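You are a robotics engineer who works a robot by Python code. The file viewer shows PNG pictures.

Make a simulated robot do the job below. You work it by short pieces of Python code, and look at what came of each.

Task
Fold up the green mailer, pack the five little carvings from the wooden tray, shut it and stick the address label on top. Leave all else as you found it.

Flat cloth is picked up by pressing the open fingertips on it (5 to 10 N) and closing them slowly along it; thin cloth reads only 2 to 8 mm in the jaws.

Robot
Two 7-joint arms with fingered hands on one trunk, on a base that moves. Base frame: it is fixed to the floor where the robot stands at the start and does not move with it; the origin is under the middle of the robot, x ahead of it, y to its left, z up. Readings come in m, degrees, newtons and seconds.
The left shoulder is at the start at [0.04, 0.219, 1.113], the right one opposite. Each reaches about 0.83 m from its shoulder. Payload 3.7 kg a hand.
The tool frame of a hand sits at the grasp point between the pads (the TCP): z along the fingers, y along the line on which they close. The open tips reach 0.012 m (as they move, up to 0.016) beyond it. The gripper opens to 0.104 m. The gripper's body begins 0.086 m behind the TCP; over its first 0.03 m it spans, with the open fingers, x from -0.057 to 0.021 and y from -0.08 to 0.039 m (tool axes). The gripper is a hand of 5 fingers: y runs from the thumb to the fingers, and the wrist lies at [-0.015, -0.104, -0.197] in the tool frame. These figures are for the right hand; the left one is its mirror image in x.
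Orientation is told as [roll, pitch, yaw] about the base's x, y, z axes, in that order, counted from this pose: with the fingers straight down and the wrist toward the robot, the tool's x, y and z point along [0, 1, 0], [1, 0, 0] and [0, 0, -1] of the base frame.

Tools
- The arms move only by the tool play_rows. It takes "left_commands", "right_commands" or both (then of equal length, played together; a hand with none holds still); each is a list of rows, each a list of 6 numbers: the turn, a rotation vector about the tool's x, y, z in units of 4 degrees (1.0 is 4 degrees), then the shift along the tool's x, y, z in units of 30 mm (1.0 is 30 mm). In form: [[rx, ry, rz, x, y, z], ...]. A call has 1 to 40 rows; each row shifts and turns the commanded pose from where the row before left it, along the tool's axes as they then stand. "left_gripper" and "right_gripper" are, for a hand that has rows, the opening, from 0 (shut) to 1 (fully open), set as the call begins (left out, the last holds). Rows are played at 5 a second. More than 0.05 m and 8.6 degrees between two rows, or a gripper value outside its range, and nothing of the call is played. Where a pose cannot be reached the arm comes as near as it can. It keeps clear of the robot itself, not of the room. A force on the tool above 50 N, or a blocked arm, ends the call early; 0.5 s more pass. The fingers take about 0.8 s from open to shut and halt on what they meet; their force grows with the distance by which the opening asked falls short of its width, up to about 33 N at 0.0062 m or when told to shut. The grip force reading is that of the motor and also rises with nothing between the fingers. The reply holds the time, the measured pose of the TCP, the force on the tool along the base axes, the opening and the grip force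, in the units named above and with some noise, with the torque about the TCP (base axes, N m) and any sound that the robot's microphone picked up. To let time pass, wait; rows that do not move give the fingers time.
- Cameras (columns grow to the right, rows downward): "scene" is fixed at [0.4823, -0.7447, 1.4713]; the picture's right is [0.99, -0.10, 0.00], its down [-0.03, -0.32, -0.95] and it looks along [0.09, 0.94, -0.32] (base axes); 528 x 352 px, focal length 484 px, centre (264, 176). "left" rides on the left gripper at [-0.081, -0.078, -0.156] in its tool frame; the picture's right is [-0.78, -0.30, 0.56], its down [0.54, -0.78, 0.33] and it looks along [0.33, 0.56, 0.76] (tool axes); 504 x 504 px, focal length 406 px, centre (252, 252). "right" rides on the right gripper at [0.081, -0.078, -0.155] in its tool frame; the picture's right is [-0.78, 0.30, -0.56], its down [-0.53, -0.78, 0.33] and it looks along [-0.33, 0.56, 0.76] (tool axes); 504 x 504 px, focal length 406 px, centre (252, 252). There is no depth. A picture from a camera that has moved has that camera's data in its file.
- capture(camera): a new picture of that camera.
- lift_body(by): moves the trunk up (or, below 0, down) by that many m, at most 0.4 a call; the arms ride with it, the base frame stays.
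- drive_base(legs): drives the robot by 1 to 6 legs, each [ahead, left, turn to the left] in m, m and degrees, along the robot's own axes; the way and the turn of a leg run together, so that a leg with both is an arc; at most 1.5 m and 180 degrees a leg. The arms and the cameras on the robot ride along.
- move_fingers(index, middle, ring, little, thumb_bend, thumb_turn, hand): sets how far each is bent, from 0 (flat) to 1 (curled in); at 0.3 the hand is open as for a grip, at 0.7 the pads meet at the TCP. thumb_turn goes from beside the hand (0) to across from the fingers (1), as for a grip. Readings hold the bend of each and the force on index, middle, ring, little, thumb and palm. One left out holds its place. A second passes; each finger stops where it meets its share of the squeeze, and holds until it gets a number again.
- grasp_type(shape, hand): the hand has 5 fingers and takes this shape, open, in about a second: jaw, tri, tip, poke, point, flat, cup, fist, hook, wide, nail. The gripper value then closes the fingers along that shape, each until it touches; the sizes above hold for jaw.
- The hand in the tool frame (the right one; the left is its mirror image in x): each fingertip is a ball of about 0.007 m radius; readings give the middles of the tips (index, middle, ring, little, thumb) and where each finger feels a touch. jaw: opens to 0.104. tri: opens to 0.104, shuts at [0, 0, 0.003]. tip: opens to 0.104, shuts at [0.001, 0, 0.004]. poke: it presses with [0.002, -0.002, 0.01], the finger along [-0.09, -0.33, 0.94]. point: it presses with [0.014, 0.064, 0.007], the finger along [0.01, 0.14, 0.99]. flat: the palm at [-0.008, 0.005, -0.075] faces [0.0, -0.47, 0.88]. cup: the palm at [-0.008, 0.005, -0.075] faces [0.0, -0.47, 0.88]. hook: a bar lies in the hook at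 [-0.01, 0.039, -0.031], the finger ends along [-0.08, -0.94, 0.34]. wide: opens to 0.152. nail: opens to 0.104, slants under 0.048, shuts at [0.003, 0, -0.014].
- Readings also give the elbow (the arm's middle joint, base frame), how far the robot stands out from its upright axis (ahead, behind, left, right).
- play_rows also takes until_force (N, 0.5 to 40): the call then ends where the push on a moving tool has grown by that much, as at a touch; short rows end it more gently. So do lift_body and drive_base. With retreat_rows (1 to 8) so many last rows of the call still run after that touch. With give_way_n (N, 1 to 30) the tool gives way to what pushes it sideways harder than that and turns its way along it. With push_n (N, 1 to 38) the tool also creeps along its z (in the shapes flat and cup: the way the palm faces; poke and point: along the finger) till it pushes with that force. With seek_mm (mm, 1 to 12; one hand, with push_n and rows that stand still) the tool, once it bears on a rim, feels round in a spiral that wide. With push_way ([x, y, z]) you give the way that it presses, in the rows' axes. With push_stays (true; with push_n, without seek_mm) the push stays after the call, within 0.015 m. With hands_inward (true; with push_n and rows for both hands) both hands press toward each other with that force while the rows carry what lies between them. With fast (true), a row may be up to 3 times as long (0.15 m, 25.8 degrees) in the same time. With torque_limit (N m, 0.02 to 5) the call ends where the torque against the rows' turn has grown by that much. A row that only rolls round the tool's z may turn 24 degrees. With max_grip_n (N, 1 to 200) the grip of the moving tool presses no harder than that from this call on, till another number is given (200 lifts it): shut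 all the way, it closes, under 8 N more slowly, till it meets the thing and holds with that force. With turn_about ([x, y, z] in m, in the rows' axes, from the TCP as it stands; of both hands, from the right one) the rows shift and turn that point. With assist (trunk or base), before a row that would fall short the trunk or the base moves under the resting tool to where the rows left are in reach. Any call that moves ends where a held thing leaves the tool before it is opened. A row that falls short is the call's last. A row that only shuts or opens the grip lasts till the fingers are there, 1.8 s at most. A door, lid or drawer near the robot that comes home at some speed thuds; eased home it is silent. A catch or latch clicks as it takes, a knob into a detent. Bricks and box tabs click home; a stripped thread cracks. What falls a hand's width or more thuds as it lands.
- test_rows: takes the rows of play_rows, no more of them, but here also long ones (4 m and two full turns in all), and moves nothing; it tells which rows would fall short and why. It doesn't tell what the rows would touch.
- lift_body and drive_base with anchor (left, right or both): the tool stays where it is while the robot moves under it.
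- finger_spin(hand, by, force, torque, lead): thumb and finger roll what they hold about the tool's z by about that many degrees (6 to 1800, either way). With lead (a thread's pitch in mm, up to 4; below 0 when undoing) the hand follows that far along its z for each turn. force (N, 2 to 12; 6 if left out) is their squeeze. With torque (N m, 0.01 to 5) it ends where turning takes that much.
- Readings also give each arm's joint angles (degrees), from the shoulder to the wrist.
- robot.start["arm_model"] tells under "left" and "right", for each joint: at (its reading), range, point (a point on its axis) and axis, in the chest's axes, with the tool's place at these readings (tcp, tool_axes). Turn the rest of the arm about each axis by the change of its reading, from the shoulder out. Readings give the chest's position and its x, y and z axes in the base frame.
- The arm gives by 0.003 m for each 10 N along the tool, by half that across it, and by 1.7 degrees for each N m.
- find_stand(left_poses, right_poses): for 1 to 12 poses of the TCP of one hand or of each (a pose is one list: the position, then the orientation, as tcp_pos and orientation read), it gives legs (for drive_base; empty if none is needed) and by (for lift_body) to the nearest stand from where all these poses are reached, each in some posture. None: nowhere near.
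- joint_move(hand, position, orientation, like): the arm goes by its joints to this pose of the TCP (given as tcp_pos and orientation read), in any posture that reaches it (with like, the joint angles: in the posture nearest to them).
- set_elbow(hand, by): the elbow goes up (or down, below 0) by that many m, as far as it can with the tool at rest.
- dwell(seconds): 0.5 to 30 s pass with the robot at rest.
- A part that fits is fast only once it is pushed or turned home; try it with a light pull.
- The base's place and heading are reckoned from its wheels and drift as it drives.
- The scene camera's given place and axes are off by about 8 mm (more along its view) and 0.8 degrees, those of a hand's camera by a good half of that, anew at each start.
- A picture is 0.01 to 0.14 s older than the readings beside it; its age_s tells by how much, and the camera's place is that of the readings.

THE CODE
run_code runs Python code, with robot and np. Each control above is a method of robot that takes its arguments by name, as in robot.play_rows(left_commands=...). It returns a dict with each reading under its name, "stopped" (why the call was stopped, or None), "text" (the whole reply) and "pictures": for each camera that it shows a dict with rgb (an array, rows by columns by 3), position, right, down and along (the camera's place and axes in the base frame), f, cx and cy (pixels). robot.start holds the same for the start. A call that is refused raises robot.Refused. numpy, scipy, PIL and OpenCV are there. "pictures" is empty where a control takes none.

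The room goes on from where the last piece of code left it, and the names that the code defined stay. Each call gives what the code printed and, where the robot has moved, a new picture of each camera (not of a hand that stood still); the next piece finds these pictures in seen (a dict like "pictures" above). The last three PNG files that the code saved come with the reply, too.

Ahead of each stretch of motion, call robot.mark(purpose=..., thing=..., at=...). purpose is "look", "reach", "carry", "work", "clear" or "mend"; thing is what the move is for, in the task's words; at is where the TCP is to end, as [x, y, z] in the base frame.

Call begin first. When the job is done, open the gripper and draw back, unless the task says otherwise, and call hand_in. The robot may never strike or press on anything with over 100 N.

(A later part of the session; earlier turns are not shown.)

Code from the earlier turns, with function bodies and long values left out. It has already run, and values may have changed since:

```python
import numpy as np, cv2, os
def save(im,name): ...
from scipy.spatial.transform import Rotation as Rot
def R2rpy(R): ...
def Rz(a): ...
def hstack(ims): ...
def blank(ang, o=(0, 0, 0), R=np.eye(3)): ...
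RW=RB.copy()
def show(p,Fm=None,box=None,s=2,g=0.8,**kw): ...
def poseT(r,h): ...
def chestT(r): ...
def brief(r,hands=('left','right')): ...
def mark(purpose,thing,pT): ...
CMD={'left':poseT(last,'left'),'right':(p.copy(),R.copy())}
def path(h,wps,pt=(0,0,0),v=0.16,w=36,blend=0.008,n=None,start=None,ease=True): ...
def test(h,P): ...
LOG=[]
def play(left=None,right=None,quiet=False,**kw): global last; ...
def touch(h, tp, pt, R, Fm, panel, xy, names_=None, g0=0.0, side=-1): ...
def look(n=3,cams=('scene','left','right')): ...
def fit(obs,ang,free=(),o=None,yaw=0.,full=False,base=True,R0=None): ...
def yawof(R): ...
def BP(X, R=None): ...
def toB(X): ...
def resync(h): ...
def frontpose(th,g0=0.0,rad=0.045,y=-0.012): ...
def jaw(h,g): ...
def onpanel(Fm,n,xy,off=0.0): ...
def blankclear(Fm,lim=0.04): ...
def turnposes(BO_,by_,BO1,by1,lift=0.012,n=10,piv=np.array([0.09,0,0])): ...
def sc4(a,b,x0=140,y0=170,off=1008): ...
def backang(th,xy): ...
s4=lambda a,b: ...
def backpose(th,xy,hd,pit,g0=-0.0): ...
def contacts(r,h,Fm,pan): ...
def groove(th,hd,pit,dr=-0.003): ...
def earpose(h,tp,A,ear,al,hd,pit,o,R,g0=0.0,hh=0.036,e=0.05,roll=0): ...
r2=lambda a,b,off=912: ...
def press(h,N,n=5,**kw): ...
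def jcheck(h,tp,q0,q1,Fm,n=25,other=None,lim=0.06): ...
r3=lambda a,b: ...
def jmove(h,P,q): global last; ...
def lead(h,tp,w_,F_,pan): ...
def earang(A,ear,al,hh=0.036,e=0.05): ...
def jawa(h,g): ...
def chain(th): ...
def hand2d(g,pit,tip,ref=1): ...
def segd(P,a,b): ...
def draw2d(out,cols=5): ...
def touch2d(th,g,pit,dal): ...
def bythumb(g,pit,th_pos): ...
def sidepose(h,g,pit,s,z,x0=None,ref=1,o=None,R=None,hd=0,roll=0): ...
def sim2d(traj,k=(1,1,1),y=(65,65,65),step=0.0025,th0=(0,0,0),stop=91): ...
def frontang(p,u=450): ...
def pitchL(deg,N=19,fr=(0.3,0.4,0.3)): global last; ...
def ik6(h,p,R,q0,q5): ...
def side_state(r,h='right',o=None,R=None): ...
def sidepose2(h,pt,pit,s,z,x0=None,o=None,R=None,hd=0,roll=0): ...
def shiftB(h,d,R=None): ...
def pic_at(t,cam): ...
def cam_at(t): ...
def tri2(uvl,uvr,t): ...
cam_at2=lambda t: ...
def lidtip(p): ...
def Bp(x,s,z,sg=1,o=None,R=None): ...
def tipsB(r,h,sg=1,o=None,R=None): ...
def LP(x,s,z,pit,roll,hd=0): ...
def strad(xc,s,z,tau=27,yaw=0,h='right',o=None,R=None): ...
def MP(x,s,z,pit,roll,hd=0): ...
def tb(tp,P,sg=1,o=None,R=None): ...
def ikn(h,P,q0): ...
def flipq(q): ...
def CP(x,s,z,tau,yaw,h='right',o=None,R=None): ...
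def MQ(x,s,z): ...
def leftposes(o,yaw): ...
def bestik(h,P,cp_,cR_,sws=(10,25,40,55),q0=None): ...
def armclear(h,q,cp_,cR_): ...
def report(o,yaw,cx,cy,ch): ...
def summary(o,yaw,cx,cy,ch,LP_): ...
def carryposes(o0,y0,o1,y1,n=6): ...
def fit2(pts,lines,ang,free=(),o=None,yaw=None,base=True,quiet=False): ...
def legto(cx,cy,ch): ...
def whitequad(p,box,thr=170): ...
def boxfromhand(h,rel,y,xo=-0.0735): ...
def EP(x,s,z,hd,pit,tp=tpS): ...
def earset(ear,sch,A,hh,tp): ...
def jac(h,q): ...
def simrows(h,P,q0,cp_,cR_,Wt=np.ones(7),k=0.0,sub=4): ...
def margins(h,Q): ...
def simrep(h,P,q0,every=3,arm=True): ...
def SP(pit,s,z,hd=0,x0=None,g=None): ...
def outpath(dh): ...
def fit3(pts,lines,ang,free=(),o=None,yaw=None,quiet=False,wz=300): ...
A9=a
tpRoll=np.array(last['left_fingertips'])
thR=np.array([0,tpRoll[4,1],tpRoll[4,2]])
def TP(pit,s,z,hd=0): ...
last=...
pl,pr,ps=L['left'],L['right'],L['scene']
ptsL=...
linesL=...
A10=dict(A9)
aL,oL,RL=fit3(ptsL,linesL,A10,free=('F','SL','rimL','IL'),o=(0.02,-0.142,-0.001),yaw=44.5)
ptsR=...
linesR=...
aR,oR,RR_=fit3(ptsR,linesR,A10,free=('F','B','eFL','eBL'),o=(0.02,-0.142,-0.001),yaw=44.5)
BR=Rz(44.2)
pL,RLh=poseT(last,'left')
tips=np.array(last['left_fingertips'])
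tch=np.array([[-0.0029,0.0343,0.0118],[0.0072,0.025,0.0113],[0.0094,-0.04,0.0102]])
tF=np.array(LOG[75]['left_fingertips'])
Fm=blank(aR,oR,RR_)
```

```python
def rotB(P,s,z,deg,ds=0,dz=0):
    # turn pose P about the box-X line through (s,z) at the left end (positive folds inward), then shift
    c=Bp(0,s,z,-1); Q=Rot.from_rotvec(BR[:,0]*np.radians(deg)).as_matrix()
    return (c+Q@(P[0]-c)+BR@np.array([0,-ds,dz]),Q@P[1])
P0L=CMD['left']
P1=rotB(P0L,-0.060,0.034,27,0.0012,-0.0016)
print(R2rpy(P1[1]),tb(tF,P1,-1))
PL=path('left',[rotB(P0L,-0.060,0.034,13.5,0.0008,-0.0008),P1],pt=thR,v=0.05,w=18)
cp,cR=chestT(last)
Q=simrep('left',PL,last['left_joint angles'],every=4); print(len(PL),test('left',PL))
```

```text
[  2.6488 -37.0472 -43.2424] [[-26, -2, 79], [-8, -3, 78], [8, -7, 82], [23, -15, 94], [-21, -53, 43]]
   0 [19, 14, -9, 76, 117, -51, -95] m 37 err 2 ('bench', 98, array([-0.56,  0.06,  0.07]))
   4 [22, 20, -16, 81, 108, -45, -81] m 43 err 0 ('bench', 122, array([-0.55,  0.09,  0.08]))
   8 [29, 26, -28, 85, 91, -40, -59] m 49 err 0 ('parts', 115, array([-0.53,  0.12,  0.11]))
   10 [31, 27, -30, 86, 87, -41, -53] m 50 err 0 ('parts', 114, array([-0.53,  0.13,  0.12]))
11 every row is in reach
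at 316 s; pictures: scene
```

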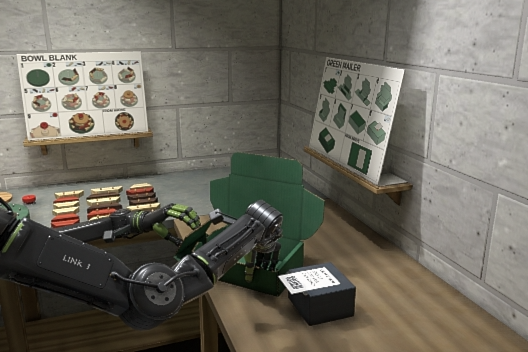

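```python
mark('work','left side wall of the mailer',P1[0])
r=play(left=PL,until_force=12); brief(r,('right',))
print(tipsB(r,'left',-1))
L=look(2); pl,pr,ps=L['left'],L['right'],L['scene']
save(hstack([show(pl,None,(200,100,504,450),3,0.65),show(pr,None,(0,0,200,175),4,0.7)]),'a.png'); save(show(ps,None,(130,170,300,300),6,0.7),'b.png')
```

```text
t 318.9 stopped: None
  left T [-0.0955 -0.0479  0.065 ] [  2.8 -36.7 -43.1] F [-3.1  6.   4. ] w 0.047 gf 8.5 ff [5.6, 1.5, 0.0, 0.1, 22.4, 0.1] q [32, 28, -32, 86, 87, -40, -52] elb [-0.53  0.14  0.13]
  > left_touch: [[-0.0028, 0.034, 0.0125], [0.0065, 0.0249, 0.0106], -, -, [0.0068, -0.0379, 0.0087]]
  > right_touch: [[0.007, -0.0002, 0.0053], [-0.0099, -0.006, 0.0032], [-0.0234, -0.0112, -0.0016], -, [-0.0006, -0.0072, 0.0016]]
  > left joints allow a turn about the tool's z of: [150.0, -80.0]
  off plan left [-0.1  2.8  1.7] 0.5
t 318.9 stopped: None
  right T [-0.0032 -0.2273  0.0356] [ 9.9 -0.4 60.2] F [ 6.3 -4.7  9.3] w 0.0 gf 33.4 ff [24.9, 7.2, 0.9, 0.0, 30.4, 0.0] q [54, 21, -37, 61, 66, -70, -25] elb [-0.26 -0.49  0.19]
  > left_touch: [[-0.0028, 0.034, 0.0125], [0.0065, 0.0249, 0.0106], -, -, [0.0068, -0.0379, 0.0087]]
  > right_touch: [[0.007, -0.0002, 0.0053], [-0.0099, -0.006, 0.0032], [-0.0234, -0.0112, -0.0016], -, [-0.0006, -0.0072, 0.0016]]
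  > left joints allow a turn about the tool's z of: [150.0, -80.0]
[[-22.2  -3.5  81. ]
 [ -6.3  -8.9  78.3]
 [  9.8 -14.1  81.1]
 [ 24.7 -20.4  92.2]
 [-15.2 -58.9  40.9]]
at 319 s; pictures: scene, left, a.png, b.png
```

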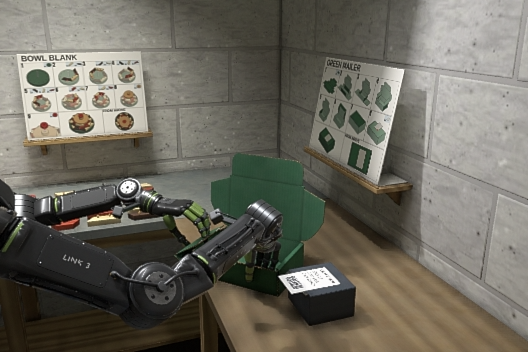

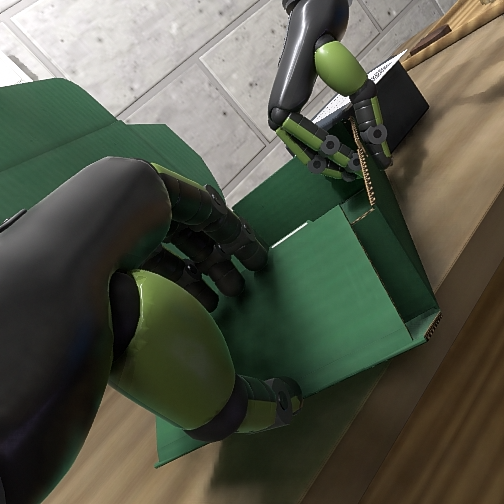

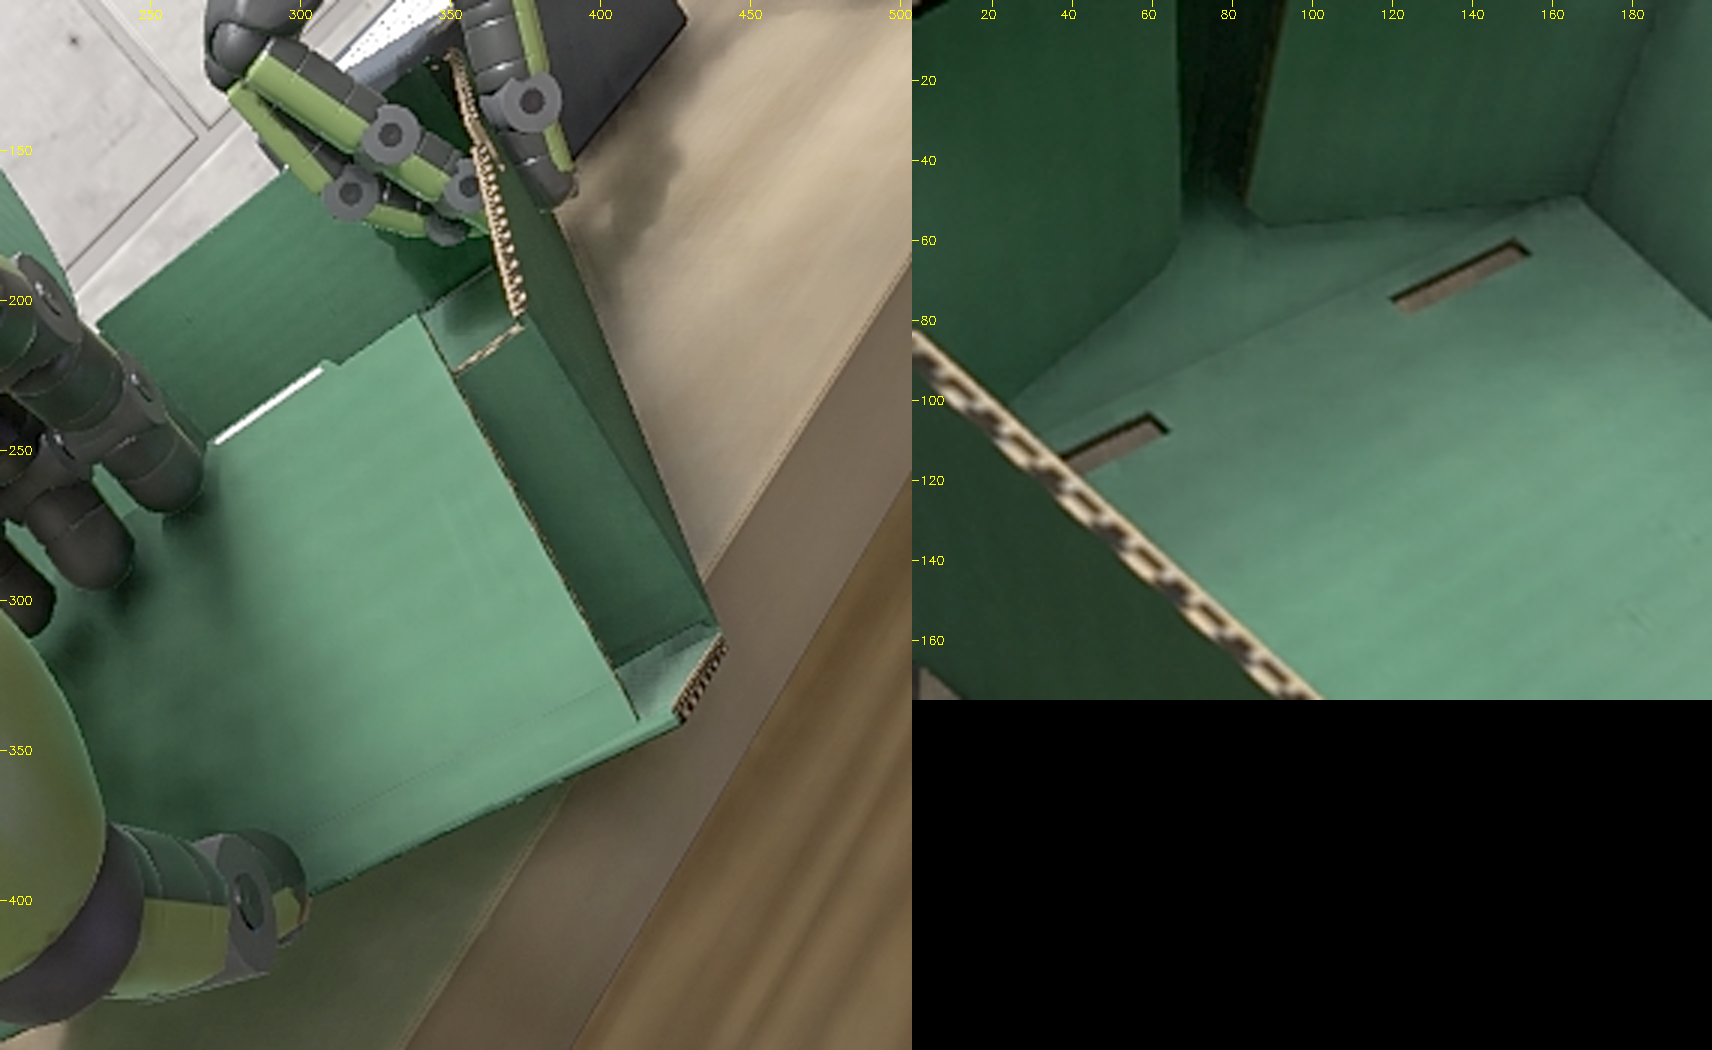

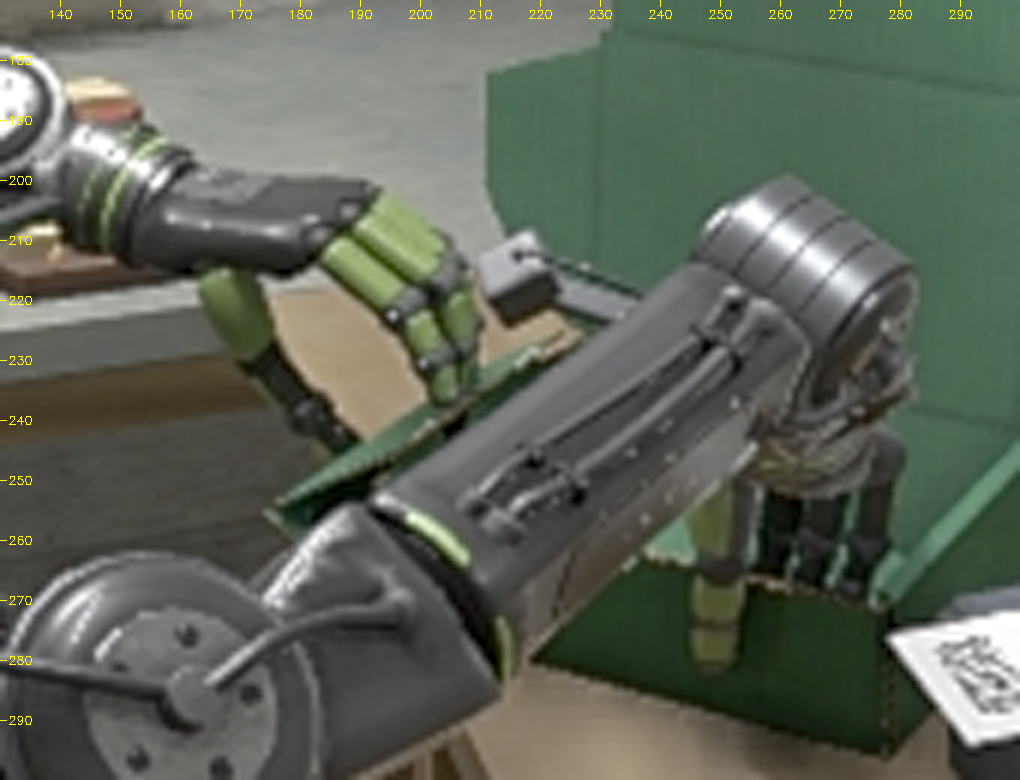

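```python
def C1(th): return np.array([-0.0705*np.cos(np.radians(th)),0.0705*np.sin(np.radians(th))])
P1=CMD['left']; d1=C1(34)-C1(29); d2=C1(39)-C1(29)
Pa=rotB(P1,-0.059,0.034,5,*d1); P2=rotB(P1,-0.059,0.034,9.5,*d2)
print(tb(tF,P2,-1))
PL=path('left',[Pa,P2],pt=thR,v=0.02,w=12)
print(len(PL),test('left',PL))
mark('work','left side wall of the mailer',P2[0])
r=play(left=PL,until_force=10); brief(r,('right',))
print(tipsB(r,'left',-1))
L=look(2); pl,pr,ps=L['left'],L['right'],L['scene']
save(hstack([show(pl,None,(200,100,504,450),3,0.65),show(pr,None,(0,0,200,175),4,0.7)]),'a.png')
```

```text
[[-26, 12, 79], [-8, 11, 79], [8, 7, 83], [23, 1, 96], [-21, -44, 52]]
7 every row is in reach
t 320.6 stopped: None
  left T [-0.0875 -0.0543  0.071 ] [  3.5 -27.2 -43.3] F [-2.8  7.2  4.8] w 0.047 gf 7.7 ff [4.6, 0.8, 0.1, 0.0, 23.1, 0.0] q [39, 28, -38, 87, 73, -45, -36] elb [-0.5   0.14  0.14]
  > left_touch: [[-0.004, 0.0334, 0.01], [0.0078, 0.0245, 0.0115], -, -, [0.0073, -0.0382, 0.0092]]
  > right_touch: [[0.0069, -0.0018, 0.0054], [-0.0048, -0.0042, 0.0075], [-0.0253, -0.0111, -0.0023], -, [0.0013, -0.0063, 0.0023]]
  > left joints allow a turn about the tool's z of: [140.0, -100.0]
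  off plan left [0.  4.5 2.8] 0.6
t 320.6 stopped: None
  right T [-0.0022 -0.2273  0.0368] [ 9.7 -0.3 60.3] F [ 7.1 -6.1  7.9] w 0.0 gf 33.4 ff [21.1, 10.9, 1.7, 0.0, 31.6, 0.0] q [54, 21, -37, 61, 66, -70, -25] elb [-0.26 -0.49  0.19]
  > left_touch: [[-0.004, 0.0334, 0.01], [0.0078, 0.0245, 0.0115], -, -, [0.0073, -0.0382, 0.0092]]
  > right_touch: [[0.0069, -0.0018, 0.0054], [-0.0048, -0.0042, 0.0075], [-0.0253, -0.0111, -0.0023], -, [0.0013, -0.0063, 0.0023]]
  > left joints allow a turn about the tool's z of: [140.0, -100.0]
[[-20.8   8.9  82.2]
 [ -5.    3.   80.4]
 [ 11.1  -1.6  84.1]
 [ 25.9  -6.1  96.1]
 [-14.  -52.4  51.7]]
at 321 s; pictures: scene, left, a.png
```

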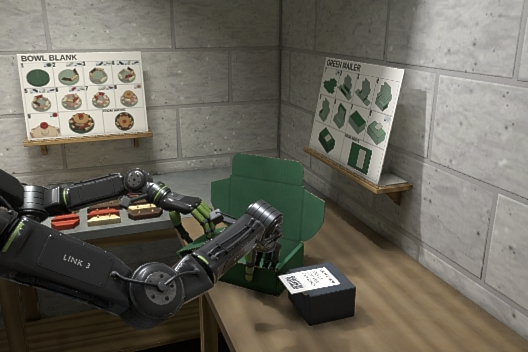

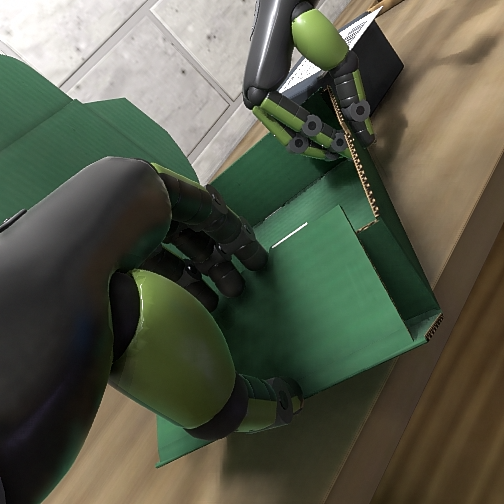

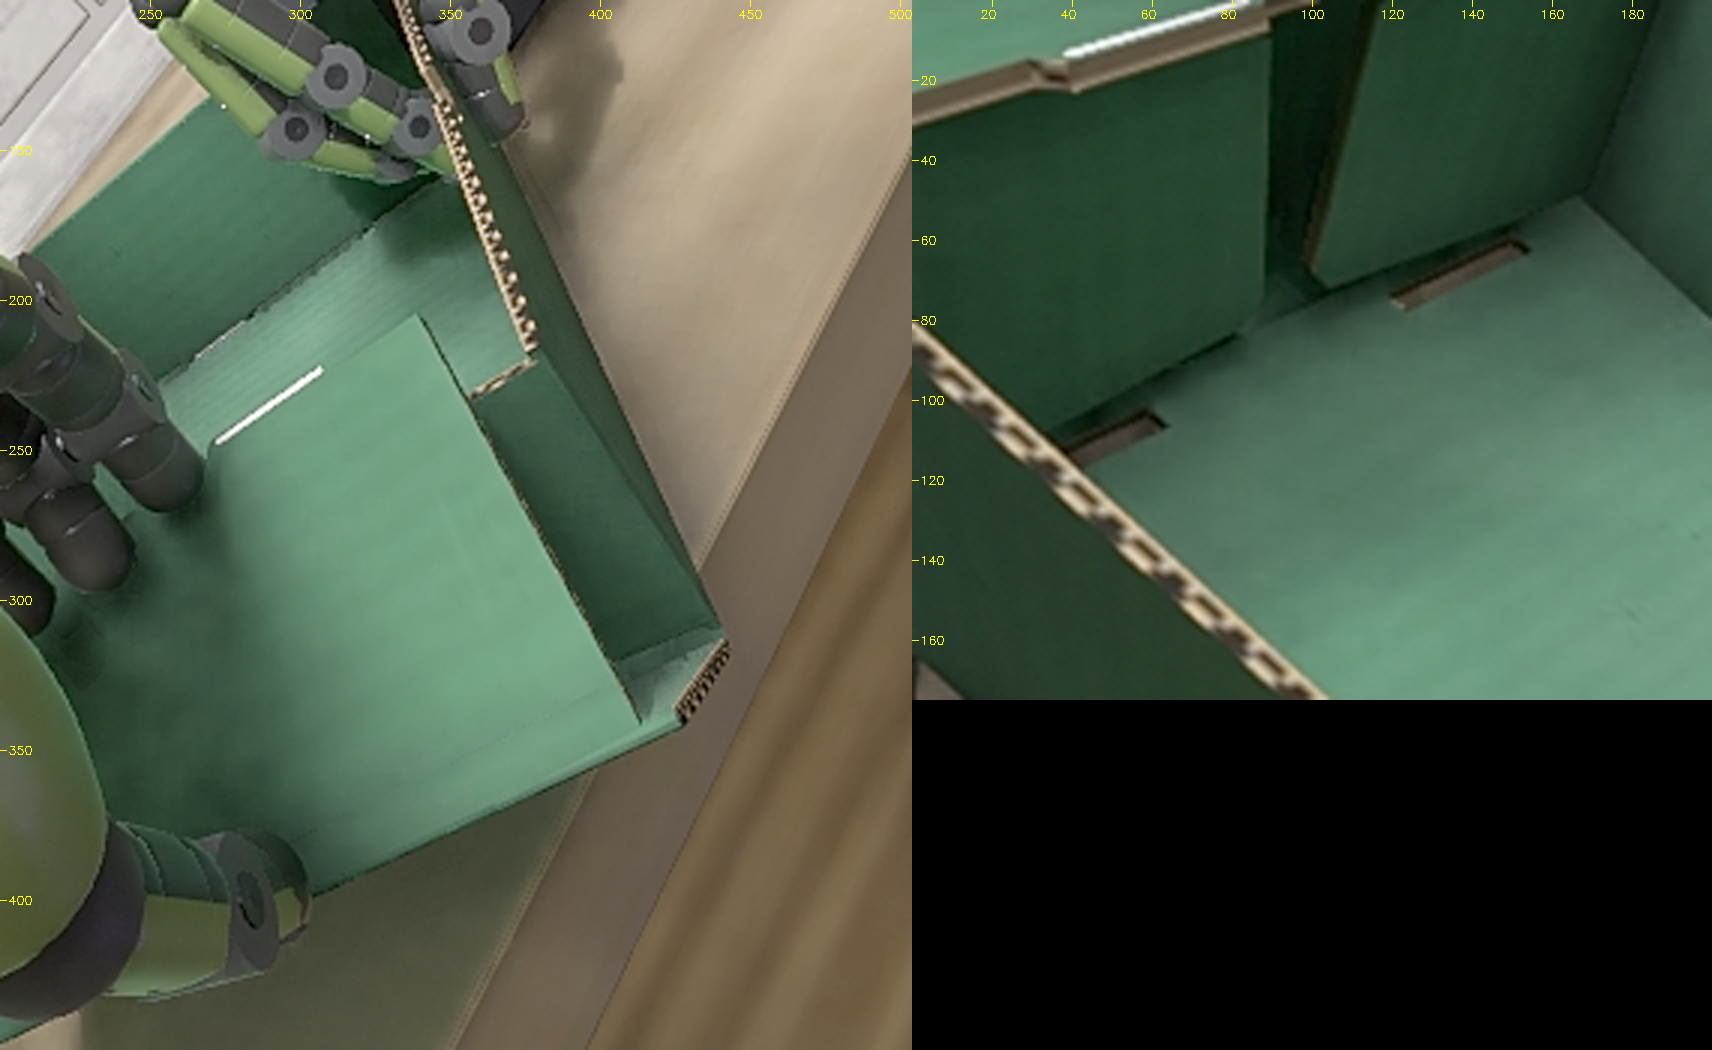

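```python
L=look(4); pl,pr,ps=L['left'],L['right'],L['scene']
save(show(pr,None,(0,0,504,504),2,0.7),'a.png'); save(show(pl,None,(280,60,480,360),4,0.65),'b.png')
```

```text
at 321 s; pictures: a.png, b.png
```

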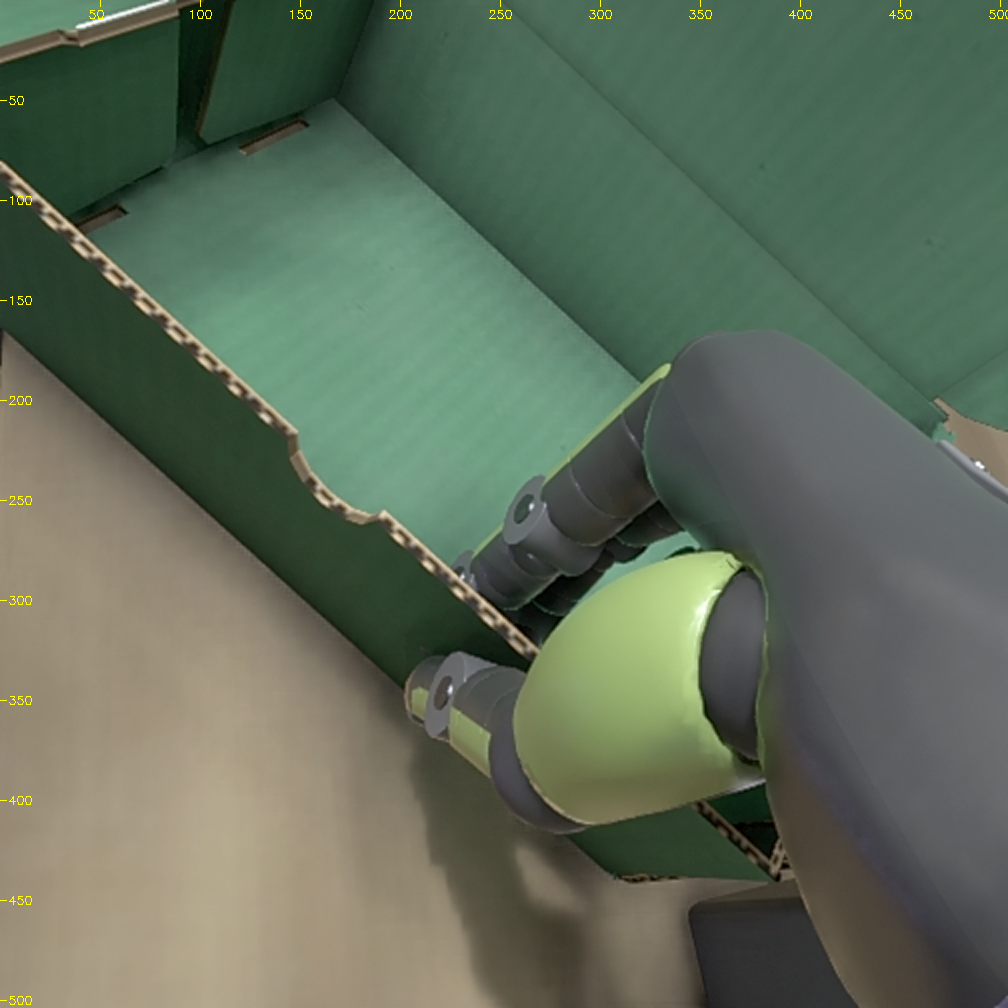

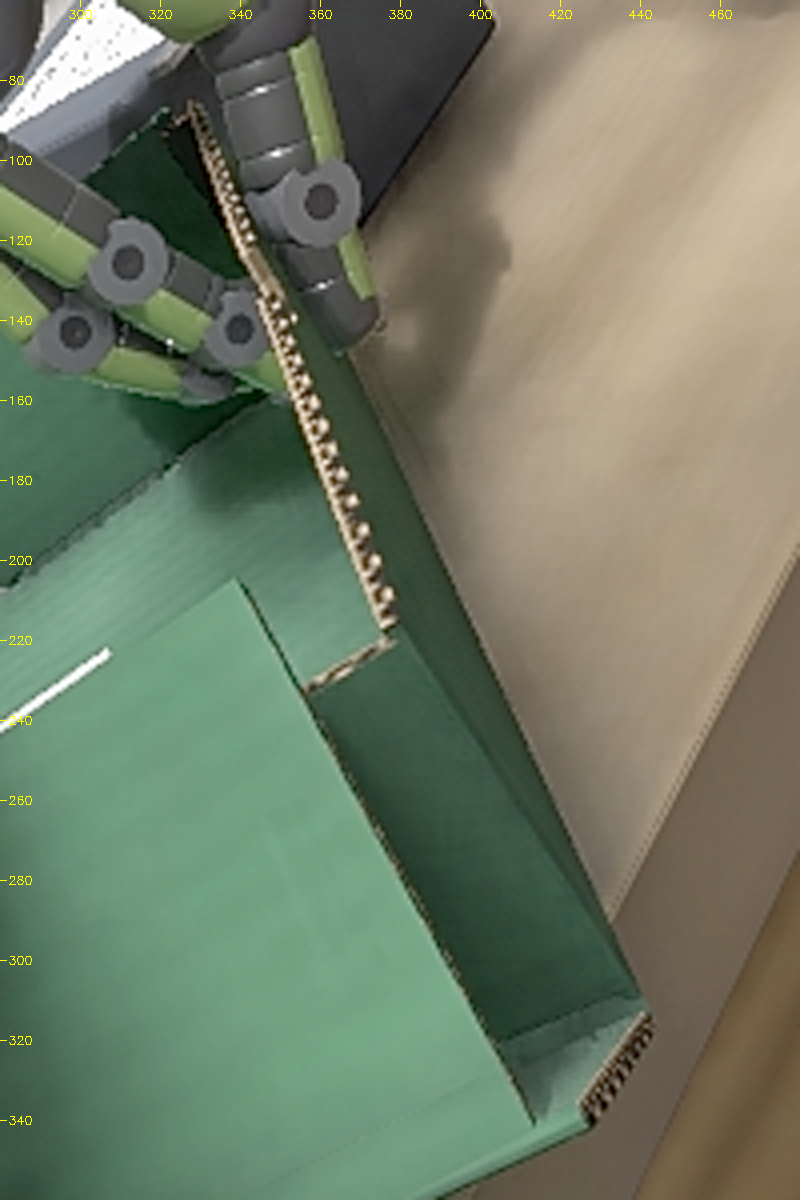

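```python
A11=dict(A10); A11.update(F=86,B=88,eFL=88,eBL=88,SL=39,rimL=120,IL=2)
ptsR=[(pr,'base',(0.075,0.115,0.001),(167.5,49.5)),(pr,'eBL',(0.078,0.182,0.001),(103.5,71.5)),(pr,'eFL',(-0.078,0.182,0.001),(83,83)),(pr,'base',(-0.077,-0.117,-0.001),(309,438.5))]
linesR=[(pr,'F',(-0.144,-0.1),(-0.144,0.1),[(0,83),(145,215),(195,259),(266,326)]),(pr,'base',(0.075,-0.1,0.001),(0.075,0.1,0.001),[(167.5,49.5),(318,189)]),(pr,'base',(-0.077,-0.1,-0.001),(-0.077,0.1,-0.001),[(5,168),(200,341)]),(pr,'B',(0.145,-0.1,0.001),(0.145,0.1,0.001),[(262,12),(466,200)])]
aR,oR,RR_=fit3(ptsR,linesR,A11,free=('F','B','eFL','eBL'),o=(0.02,-0.142,-0.001),yaw=44)
ptsL=[(pl,'IL',(-0.0692,0.26,-0.001),(339.5,204.5)),(pl,'SL',(-0.076,0.1878,-0.0007),(427.5,340.5)),(pl,'base',(-0.0765,0.1175,-0.001),(443,315)),(pl,'F',(-0.1435,0.1155,-0.0005),(378.5,217)),(pl,'F',(-0.1435,-0.1155,0),(328,86)),(pl,'SL',(0.076,0.1878,-0.0007),(156,466))]
linesL=[(pl,'base',(-0.077,-0.1,-0.001),(-0.077,0.1,-0.001),[(367,148),(433,290)]),(pl,'eFL',(-0.1425,0.115,0),(-0.14,0.16,0),[(357,232),(377,221)])]
aL,oL,RL=fit3(ptsL,linesL,A11,free=('F','SL','rimL'),o=(0.02,-0.142,-0.001),yaw=44)
print(tipsB(last,'left',-1,oL,RL)); print(tipsB(last,'right',-1,oR,RR_))
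save(show(pr,blank(aR,oR,RR_),(0,0,504,504),2,0.7),'a.png'); save(show(pl,blank(aL,oL,RL),(130,60,480,480),3,0.65),'b.png')
```

```text
fit o [ 0.0188 -0.1418 -0.0005] yaw,pitch,roll [43.8  1.2 -0.1] {'F': 83.0, 'B': 84.8, 'eFL': 91.8, 'eBL': 89.5} res [-0.   0.4 -0.2  0.2  0.1 -0.2 -0.4  0.1  0.7 -0.   0.8 -1.4  0.3 -0.3 -0.5  0.4 -1.1  0.5]
fit o [ 0.0216 -0.1434 -0.0013] yaw,pitch,roll [43.6 -0.9  0.3] {'F': 85.8, 'SL': 42.0, 'rimL': 112.2} res [ 0.  -0.  -0.7  0.7  0.3 -2.1  0.7  0.5 -0.3  0.7 -0.7 -0.1  0.1  0.5  0.9 -0.5]
[[-19.9   7.   82.1]
 [ -4.2   1.   80. ]
 [ 12.   -3.9  83.5]
 [ 26.9  -8.6  95.2]
 [-14.1 -54.2  51.2]]
[[-73.3 157.5  31.7]
 [-72.6 171.2  30.4]
 [-73.6 190.3  32.7]
 [-60.2 205.8  39.3]
 [-85.2 165.   32.6]]
at 321 s; pictures: a.png, b.png
```

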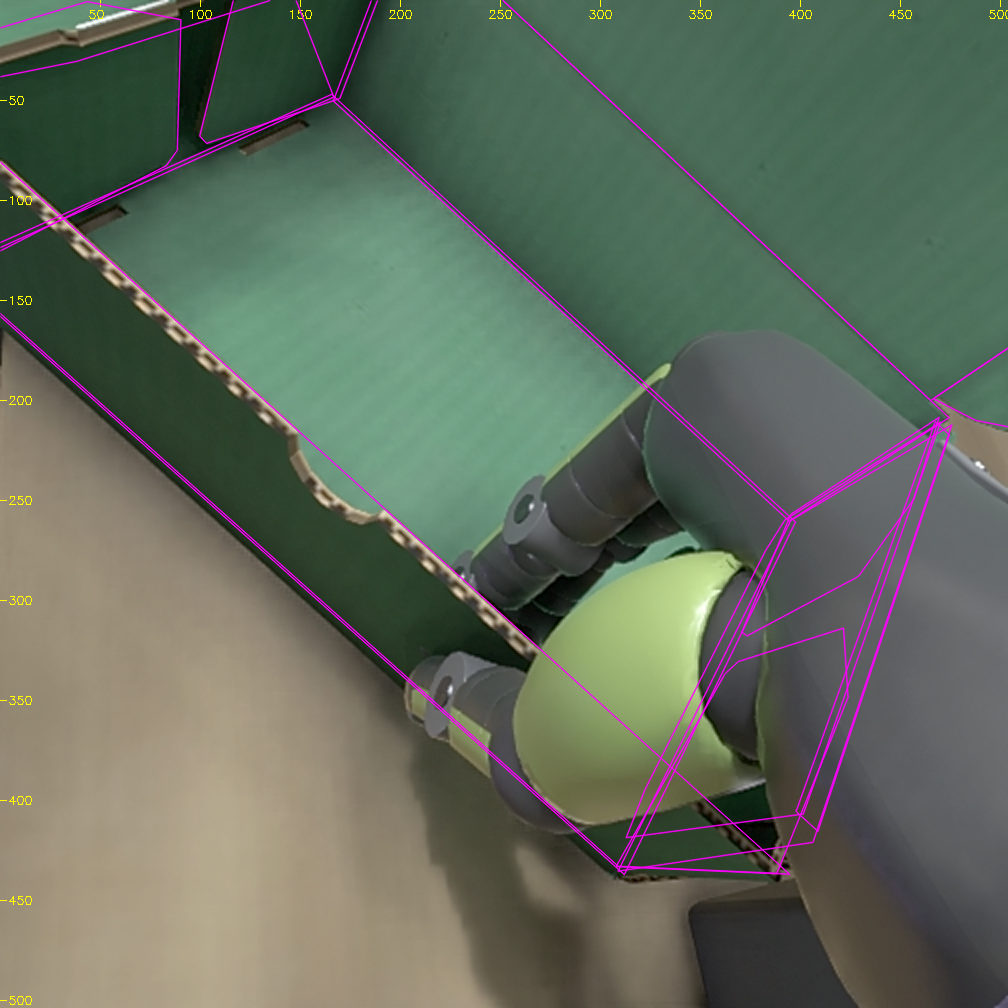

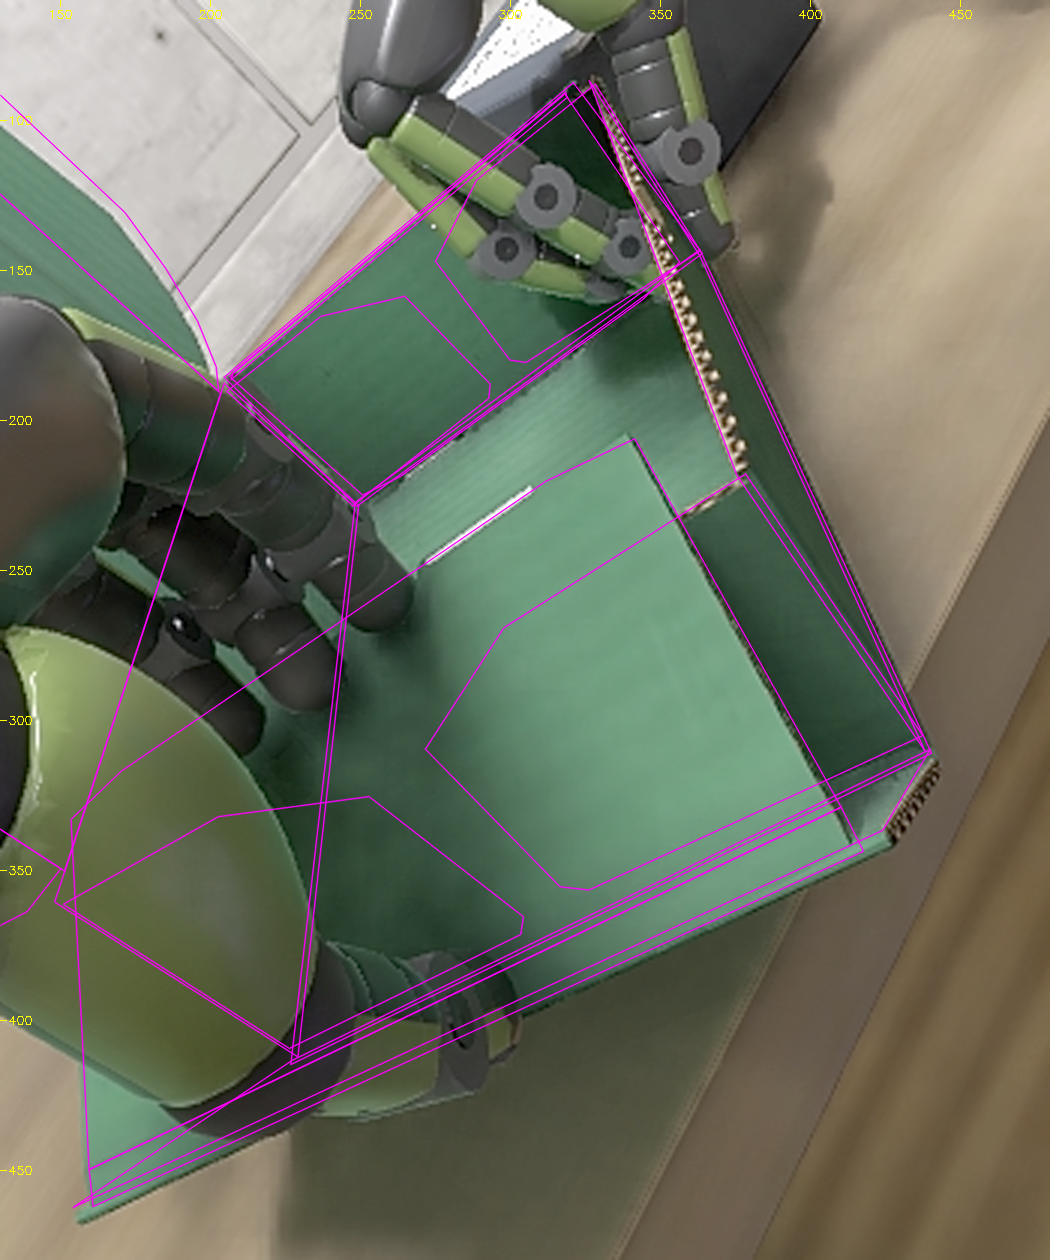

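```python
BO=np.array([0.0208,-0.1425,-0.001]); BR=Rz(43.8)
P3_=rotB(CMD['left'],-0.052,0.045,4,-0.007,0.0)
PL=path('left',[P3_],pt=thR,n=5)
PRt=(CMD['right'][0]+BR@np.array([0.003,0,0]),CMD['right'][1])
PR=path('right',[PRt],n=5)
mark('work','left side wall of the mailer',P3_[0])
r=play(left=PL,right=PR,until_force=14)
print(tipsB(r,'left',-1)); print([k for k in r if k.startswith('left_')]); print(r['left_finger bends'] if 'left_finger bends' in r else '')
L=look(2); pl,pr,ps=L['left'],L['right'],L['scene']
save(hstack([show(pl,None,(200,60,504,450),3,0.65),show(pr,None,(0,0,300,350),3,0.7)]),'a.png')
```

```text
t 321.9 stopped: None
  left T [-0.0902 -0.0549  0.0703] [  3.9 -24.4 -43.6] F [0.9 2.4 4.6] w 0.0477 gf 8.5 ff [7.0, 4.5, 0.0, 0.0, 13.4, 0.0] q [40, 28, -39, 87, 71, -48, -33] elb [-0.49  0.14  0.15]
  right T [-0.0038 -0.2258  0.0353] [ 9.9 -0.2 60.4] F [ 1.2 -5.2 11.3] w 0.0 gf 32.6 ff [21.4, 6.7, 1.2, 0.0, 31.6, 0.1] q [54, 21, -38, 60, 67, -70, -26] elb [-0.26 -0.49  0.19]
  > left_touch: [[-0.0057, 0.0357, 0.0112], [0.0071, 0.0263, 0.0111], -, -, [0.0068, -0.0371, 0.0098]]
  > right_touch: [[0.0074, -0.001, 0.0051], [-0.0102, -0.0062, 0.0032], [-0.0246, -0.0106, -0.002], -, [0.0012, -0.0061, 0.0018]]
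  > left joints allow a turn about the tool's z of: [140.0, -120.0]
  > right joints allow a turn about the tool's z of: [130.0, -30.0]
  off plan left [1.2 0.  4.5] 1.0
  off plan right [ 1.1 -2.3  5.3] 0.2
[[-23.5   9.7  80.4]
 [ -7.2   2.6  79.5]
 [  8.6  -2.9  82.5]
 [ 23.4  -6.8  94.8]
 [-17.  -53.7  53.5]]
['left_tcp_pos', 'left_orientation', 'left_force', 'left_ft_torque', 'left_grip_width', 'left_grasp_force', 'left_shape', 'left_bend', 'left_finger forces', 'left_fingertips', 'left_touch', 'left_joint angles', 'left_elbow']
at 322 s; pictures: scene, a.png
```

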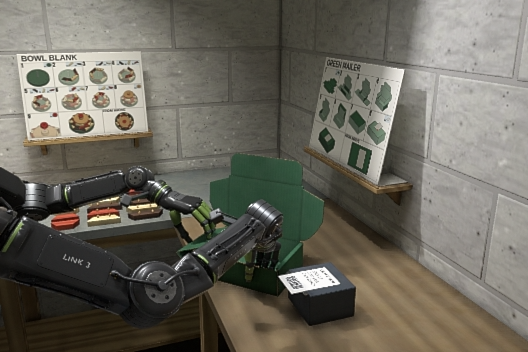

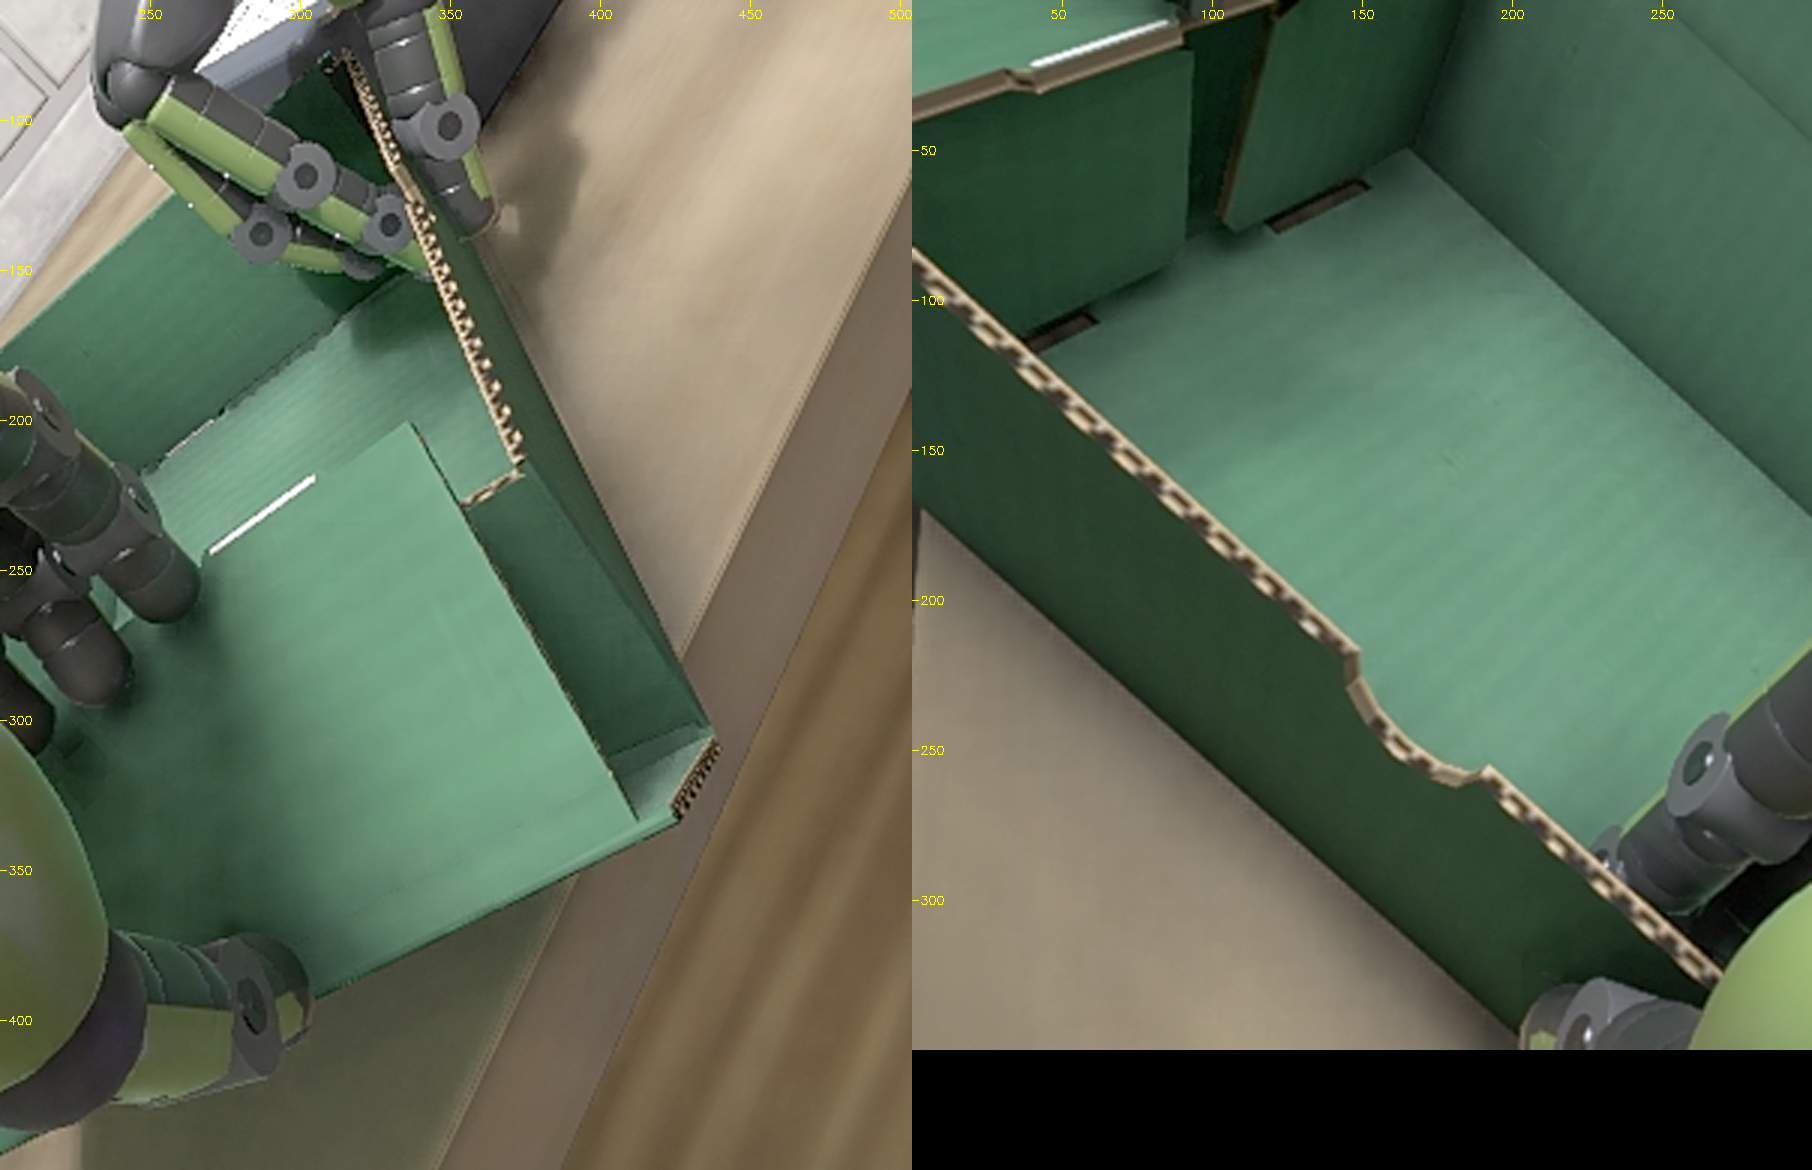

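```python
print(last['left_bend'],last['left_shape'])
for i in (73,75,55,56): print(i,LOG[i]['left_bend'],LOG[i]['left_grip_width'],np.array(LOG[i]['left_fingertips'])[[1,4]].tolist())
for i in range(len(LOG)):
    r=LOG[i]
    if r.get('left_shape')=='jaw' and r['left_grip_width']>0.058 and r['left_finger forces'][4]<0.5: print(i,r['left_bend'],r['left_grip_width'],np.array(r['left_fingertips'])[[1,4]].tolist())
```

```text
[0.49, 0.55, 0.57, 0.57, 0.51, 1.0] jaw
73 [0.68, 0.69, 0.69, 0.69, 0.69, 1.0] 0.0019 [[0.0108, 0.0079, 0.0046], [0.0001, -0.0089, 0.0034]]
75 [0.5, 0.52, 0.52, 0.53, 0.52, 1.0] 0.0467 [[0.0105, 0.0308, 0.0049], [0.0003, -0.0309, 0.0026]]
55 [0.0, 0.3, 0.15, 0.31, 0.07, 0.98] 0.157 [[0.011, 0.059, 0.004], [0.0018, -0.0748, -0.0048]]
56 [0.0, 0.29, 0.15, 0.31, 0.07, 0.98] 0.157 [[0.0109, 0.0597, 0.0038], [0.0018, -0.0748, -0.0048]]
0 [0.3, 0.3, 0.3, 0.3, 0.3, 0.97] 0.1035 [[0.011, 0.0587, 0.0042], [0.0001, -0.0592, 0.0015]]
1 [0.3, 0.3, 0.3, 0.3, 0.3, 0.97] 0.1034 [[0.011, 0.0587, 0.0042], [0.0001, -0.0592, 0.0015]]
12 [0.3, 0.3, 0.3, 0.3, 0.32, 0.99] 0.1019 [[0.011, 0.0597, 0.0037], [-0.0006, -0.0589, 0.0013]]
13 [0.49, 0.47, 0.48, 0.48, 0.45, 0.99] 0.0611 [[0.0113, 0.0369, 0.0043], [0.0, -0.0404, 0.0029]]
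16 [0.3, 0.3, 0.3, 0.3, 0.3, 0.97] 0.104 [[0.0113, 0.0584, 0.0047], [0.0001, -0.06, 0.0024]]
17 [0.3, 0.31, 0.3, 0.3, 0.3, 0.97] 0.1035 [[0.0119, 0.0581, 0.0036], [0.0001, -0.06, 0.0024]]
18 [0.3, 0.29, 0.3, 0.3, 0.3, 0.97] 0.1041 [[0.0107, 0.0602, 0.0045], [0.0001, -0.06, 0.0024]]
19 [0.3, 0.3, 0.3, 0.3, 0.3, 0.97] 0.1041 [[0.0106, 0.0594, 0.0036], [0.0001, -0.06, 0.0024]]
20 [0.3, 0.3, 0.3, 0.3, 0.3, 0.97] 0.1036 [[0.0108, 0.0585, 0.0041], [0.0001, -0.06, 0.0024]]
21 [0.3, 0.3, 0.3, 0.3, 0.3, 0.97] 0.1042 [[0.0107, 0.059, 0.0048], [0.0001, -0.06, 0.0024]]
22 [0.3, 0.3, 0.3, 0.3, 0.3, 0.97] 0.1041 [[0.0111, 0.0586, 0.0044], [0.0001, -0.06, 0.0024]]
23 [0.3, 0.3, 0.3, 0.3, 0.3, 0.97] 0.1038 [[0.0111, 0.0586, 0.0044], [0.0001, -0.06, 0.0024]]
27 [0.3, 0.3, 0.3, 0.31, 0.33, 0.97] 0.0993 [[0.0106, 0.059, 0.004], [-0.0006, -0.0595, 0.0023]]
28 [0.3, 0.31, 0.3, 0.31, 0.3, 0.97] 0.1036 [[0.0105, 0.0565, 0.0035], [-0.0006, -0.0595, 0.0023]]
29 [0.3, 0.3, 0.3, 0.31, 0.3, 0.97] 0.104 [[0.0109, 0.0595, 0.0039], [-0.0006, -0.0595, 0.0023]]
30 [0.3, 0.3, 0.3, 0.31, 0.3, 0.97] 0.1035 [[0.0105, 0.0585, 0.0035], [-0.0006, -0.0595, 0.0023]]
31 [0.3, 0.3, 0.3, 0.31, 0.3, 0.97] 0.104 [[0.0112, 0.0606, 0.0042], [-0.0006, -0.0595, 0.0023]]
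32 [0.3, 0.3, 0.3, 0.31, 0.3, 0.97] 0.104 [[0.0116, 0.0596, 0.0044], [-0.0006, -0.0595, 0.0023]]
33 [0.3, 0.3, 0.3, 0.31, 0.3, 0.97] 0.1036 [[0.0116, 0.0596, 0.0044], [-0.0006, -0.0595, 0.0023]]
at 322 s; pictures: none, as the robot has not moved
```

```python
mark('work','left side wall of the mailer',poseT(last,'left')[0])
r=robot.move_fingers(thumb_bend=0.39,hand='left'); last=r; LOG.append(r); brief(r)
print(r['left_bend']); print(tipsB(r,'left',-1)); print(np.array(r['left_fingertips']))
L=look(2); pl,pr,ps=L['left'],L['right'],L['scene']
save(hstack([show(pl,None,(130,60,504,504),2,0.65),show(pr,None,(0,0,300,350),3,0.7)]),'a.png')
```

```text
t 323.0 stopped: None
  left T [-0.0894 -0.0557  0.069 ] [  3.8 -24.1 -43.5] F [0.8 3.1 4.4] w 0.0705 gf 3.0 ff [3.8, 2.0, 0.0, 0.1, 0.0, 0.0] q [40, 28, -39, 87, 71, -48, -33] elb [-0.5   0.14  0.15]
  right T [-0.0038 -0.2257  0.0353] [ 9.9 -0.2 60.4] F [ 1.4 -6.  10.9] w 0.0 gf 33.1 ff [21.5, 6.6, 1.2, 0.0, 31.6, 0.1] q [54, 21, -38, 60, 67, -70, -26] elb [-0.26 -0.49  0.19]
  > left_mean force: [-0.21, 2.22, 4.94]
  > left_touch: [[-0.0057, 0.0345, 0.0102], [0.0066, 0.0254, 0.0098], -, -, -]
  > right_mean force: [2.86, -5.35, 10.6]
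  > right_touch: [[0.007, -0.0004, 0.0053], [-0.0094, -0.0051, 0.0032], [-0.0252, -0.0116, -0.0016], -, [0.0012, -0.0059, 0.002]]
[0.49, 0.55, 0.57, 0.57, 0.39, 1.0]
[[-23.5  10.9  78.9]
 [ -7.5   3.6  78.9]
 [  8.6  -1.7  81.1]
 [ 23.4  -5.6  93.4]
 [-16.3 -67.2  46.8]]
[[-0.0059  0.0338  0.0039]
 [ 0.0106  0.0279  0.0024]
 [ 0.0272  0.0246 -0.0004]
 [ 0.0429  0.0267 -0.0119]
 [ 0.0052 -0.0502  0.0023]]
at 323 s; pictures: scene, left, a.png
```

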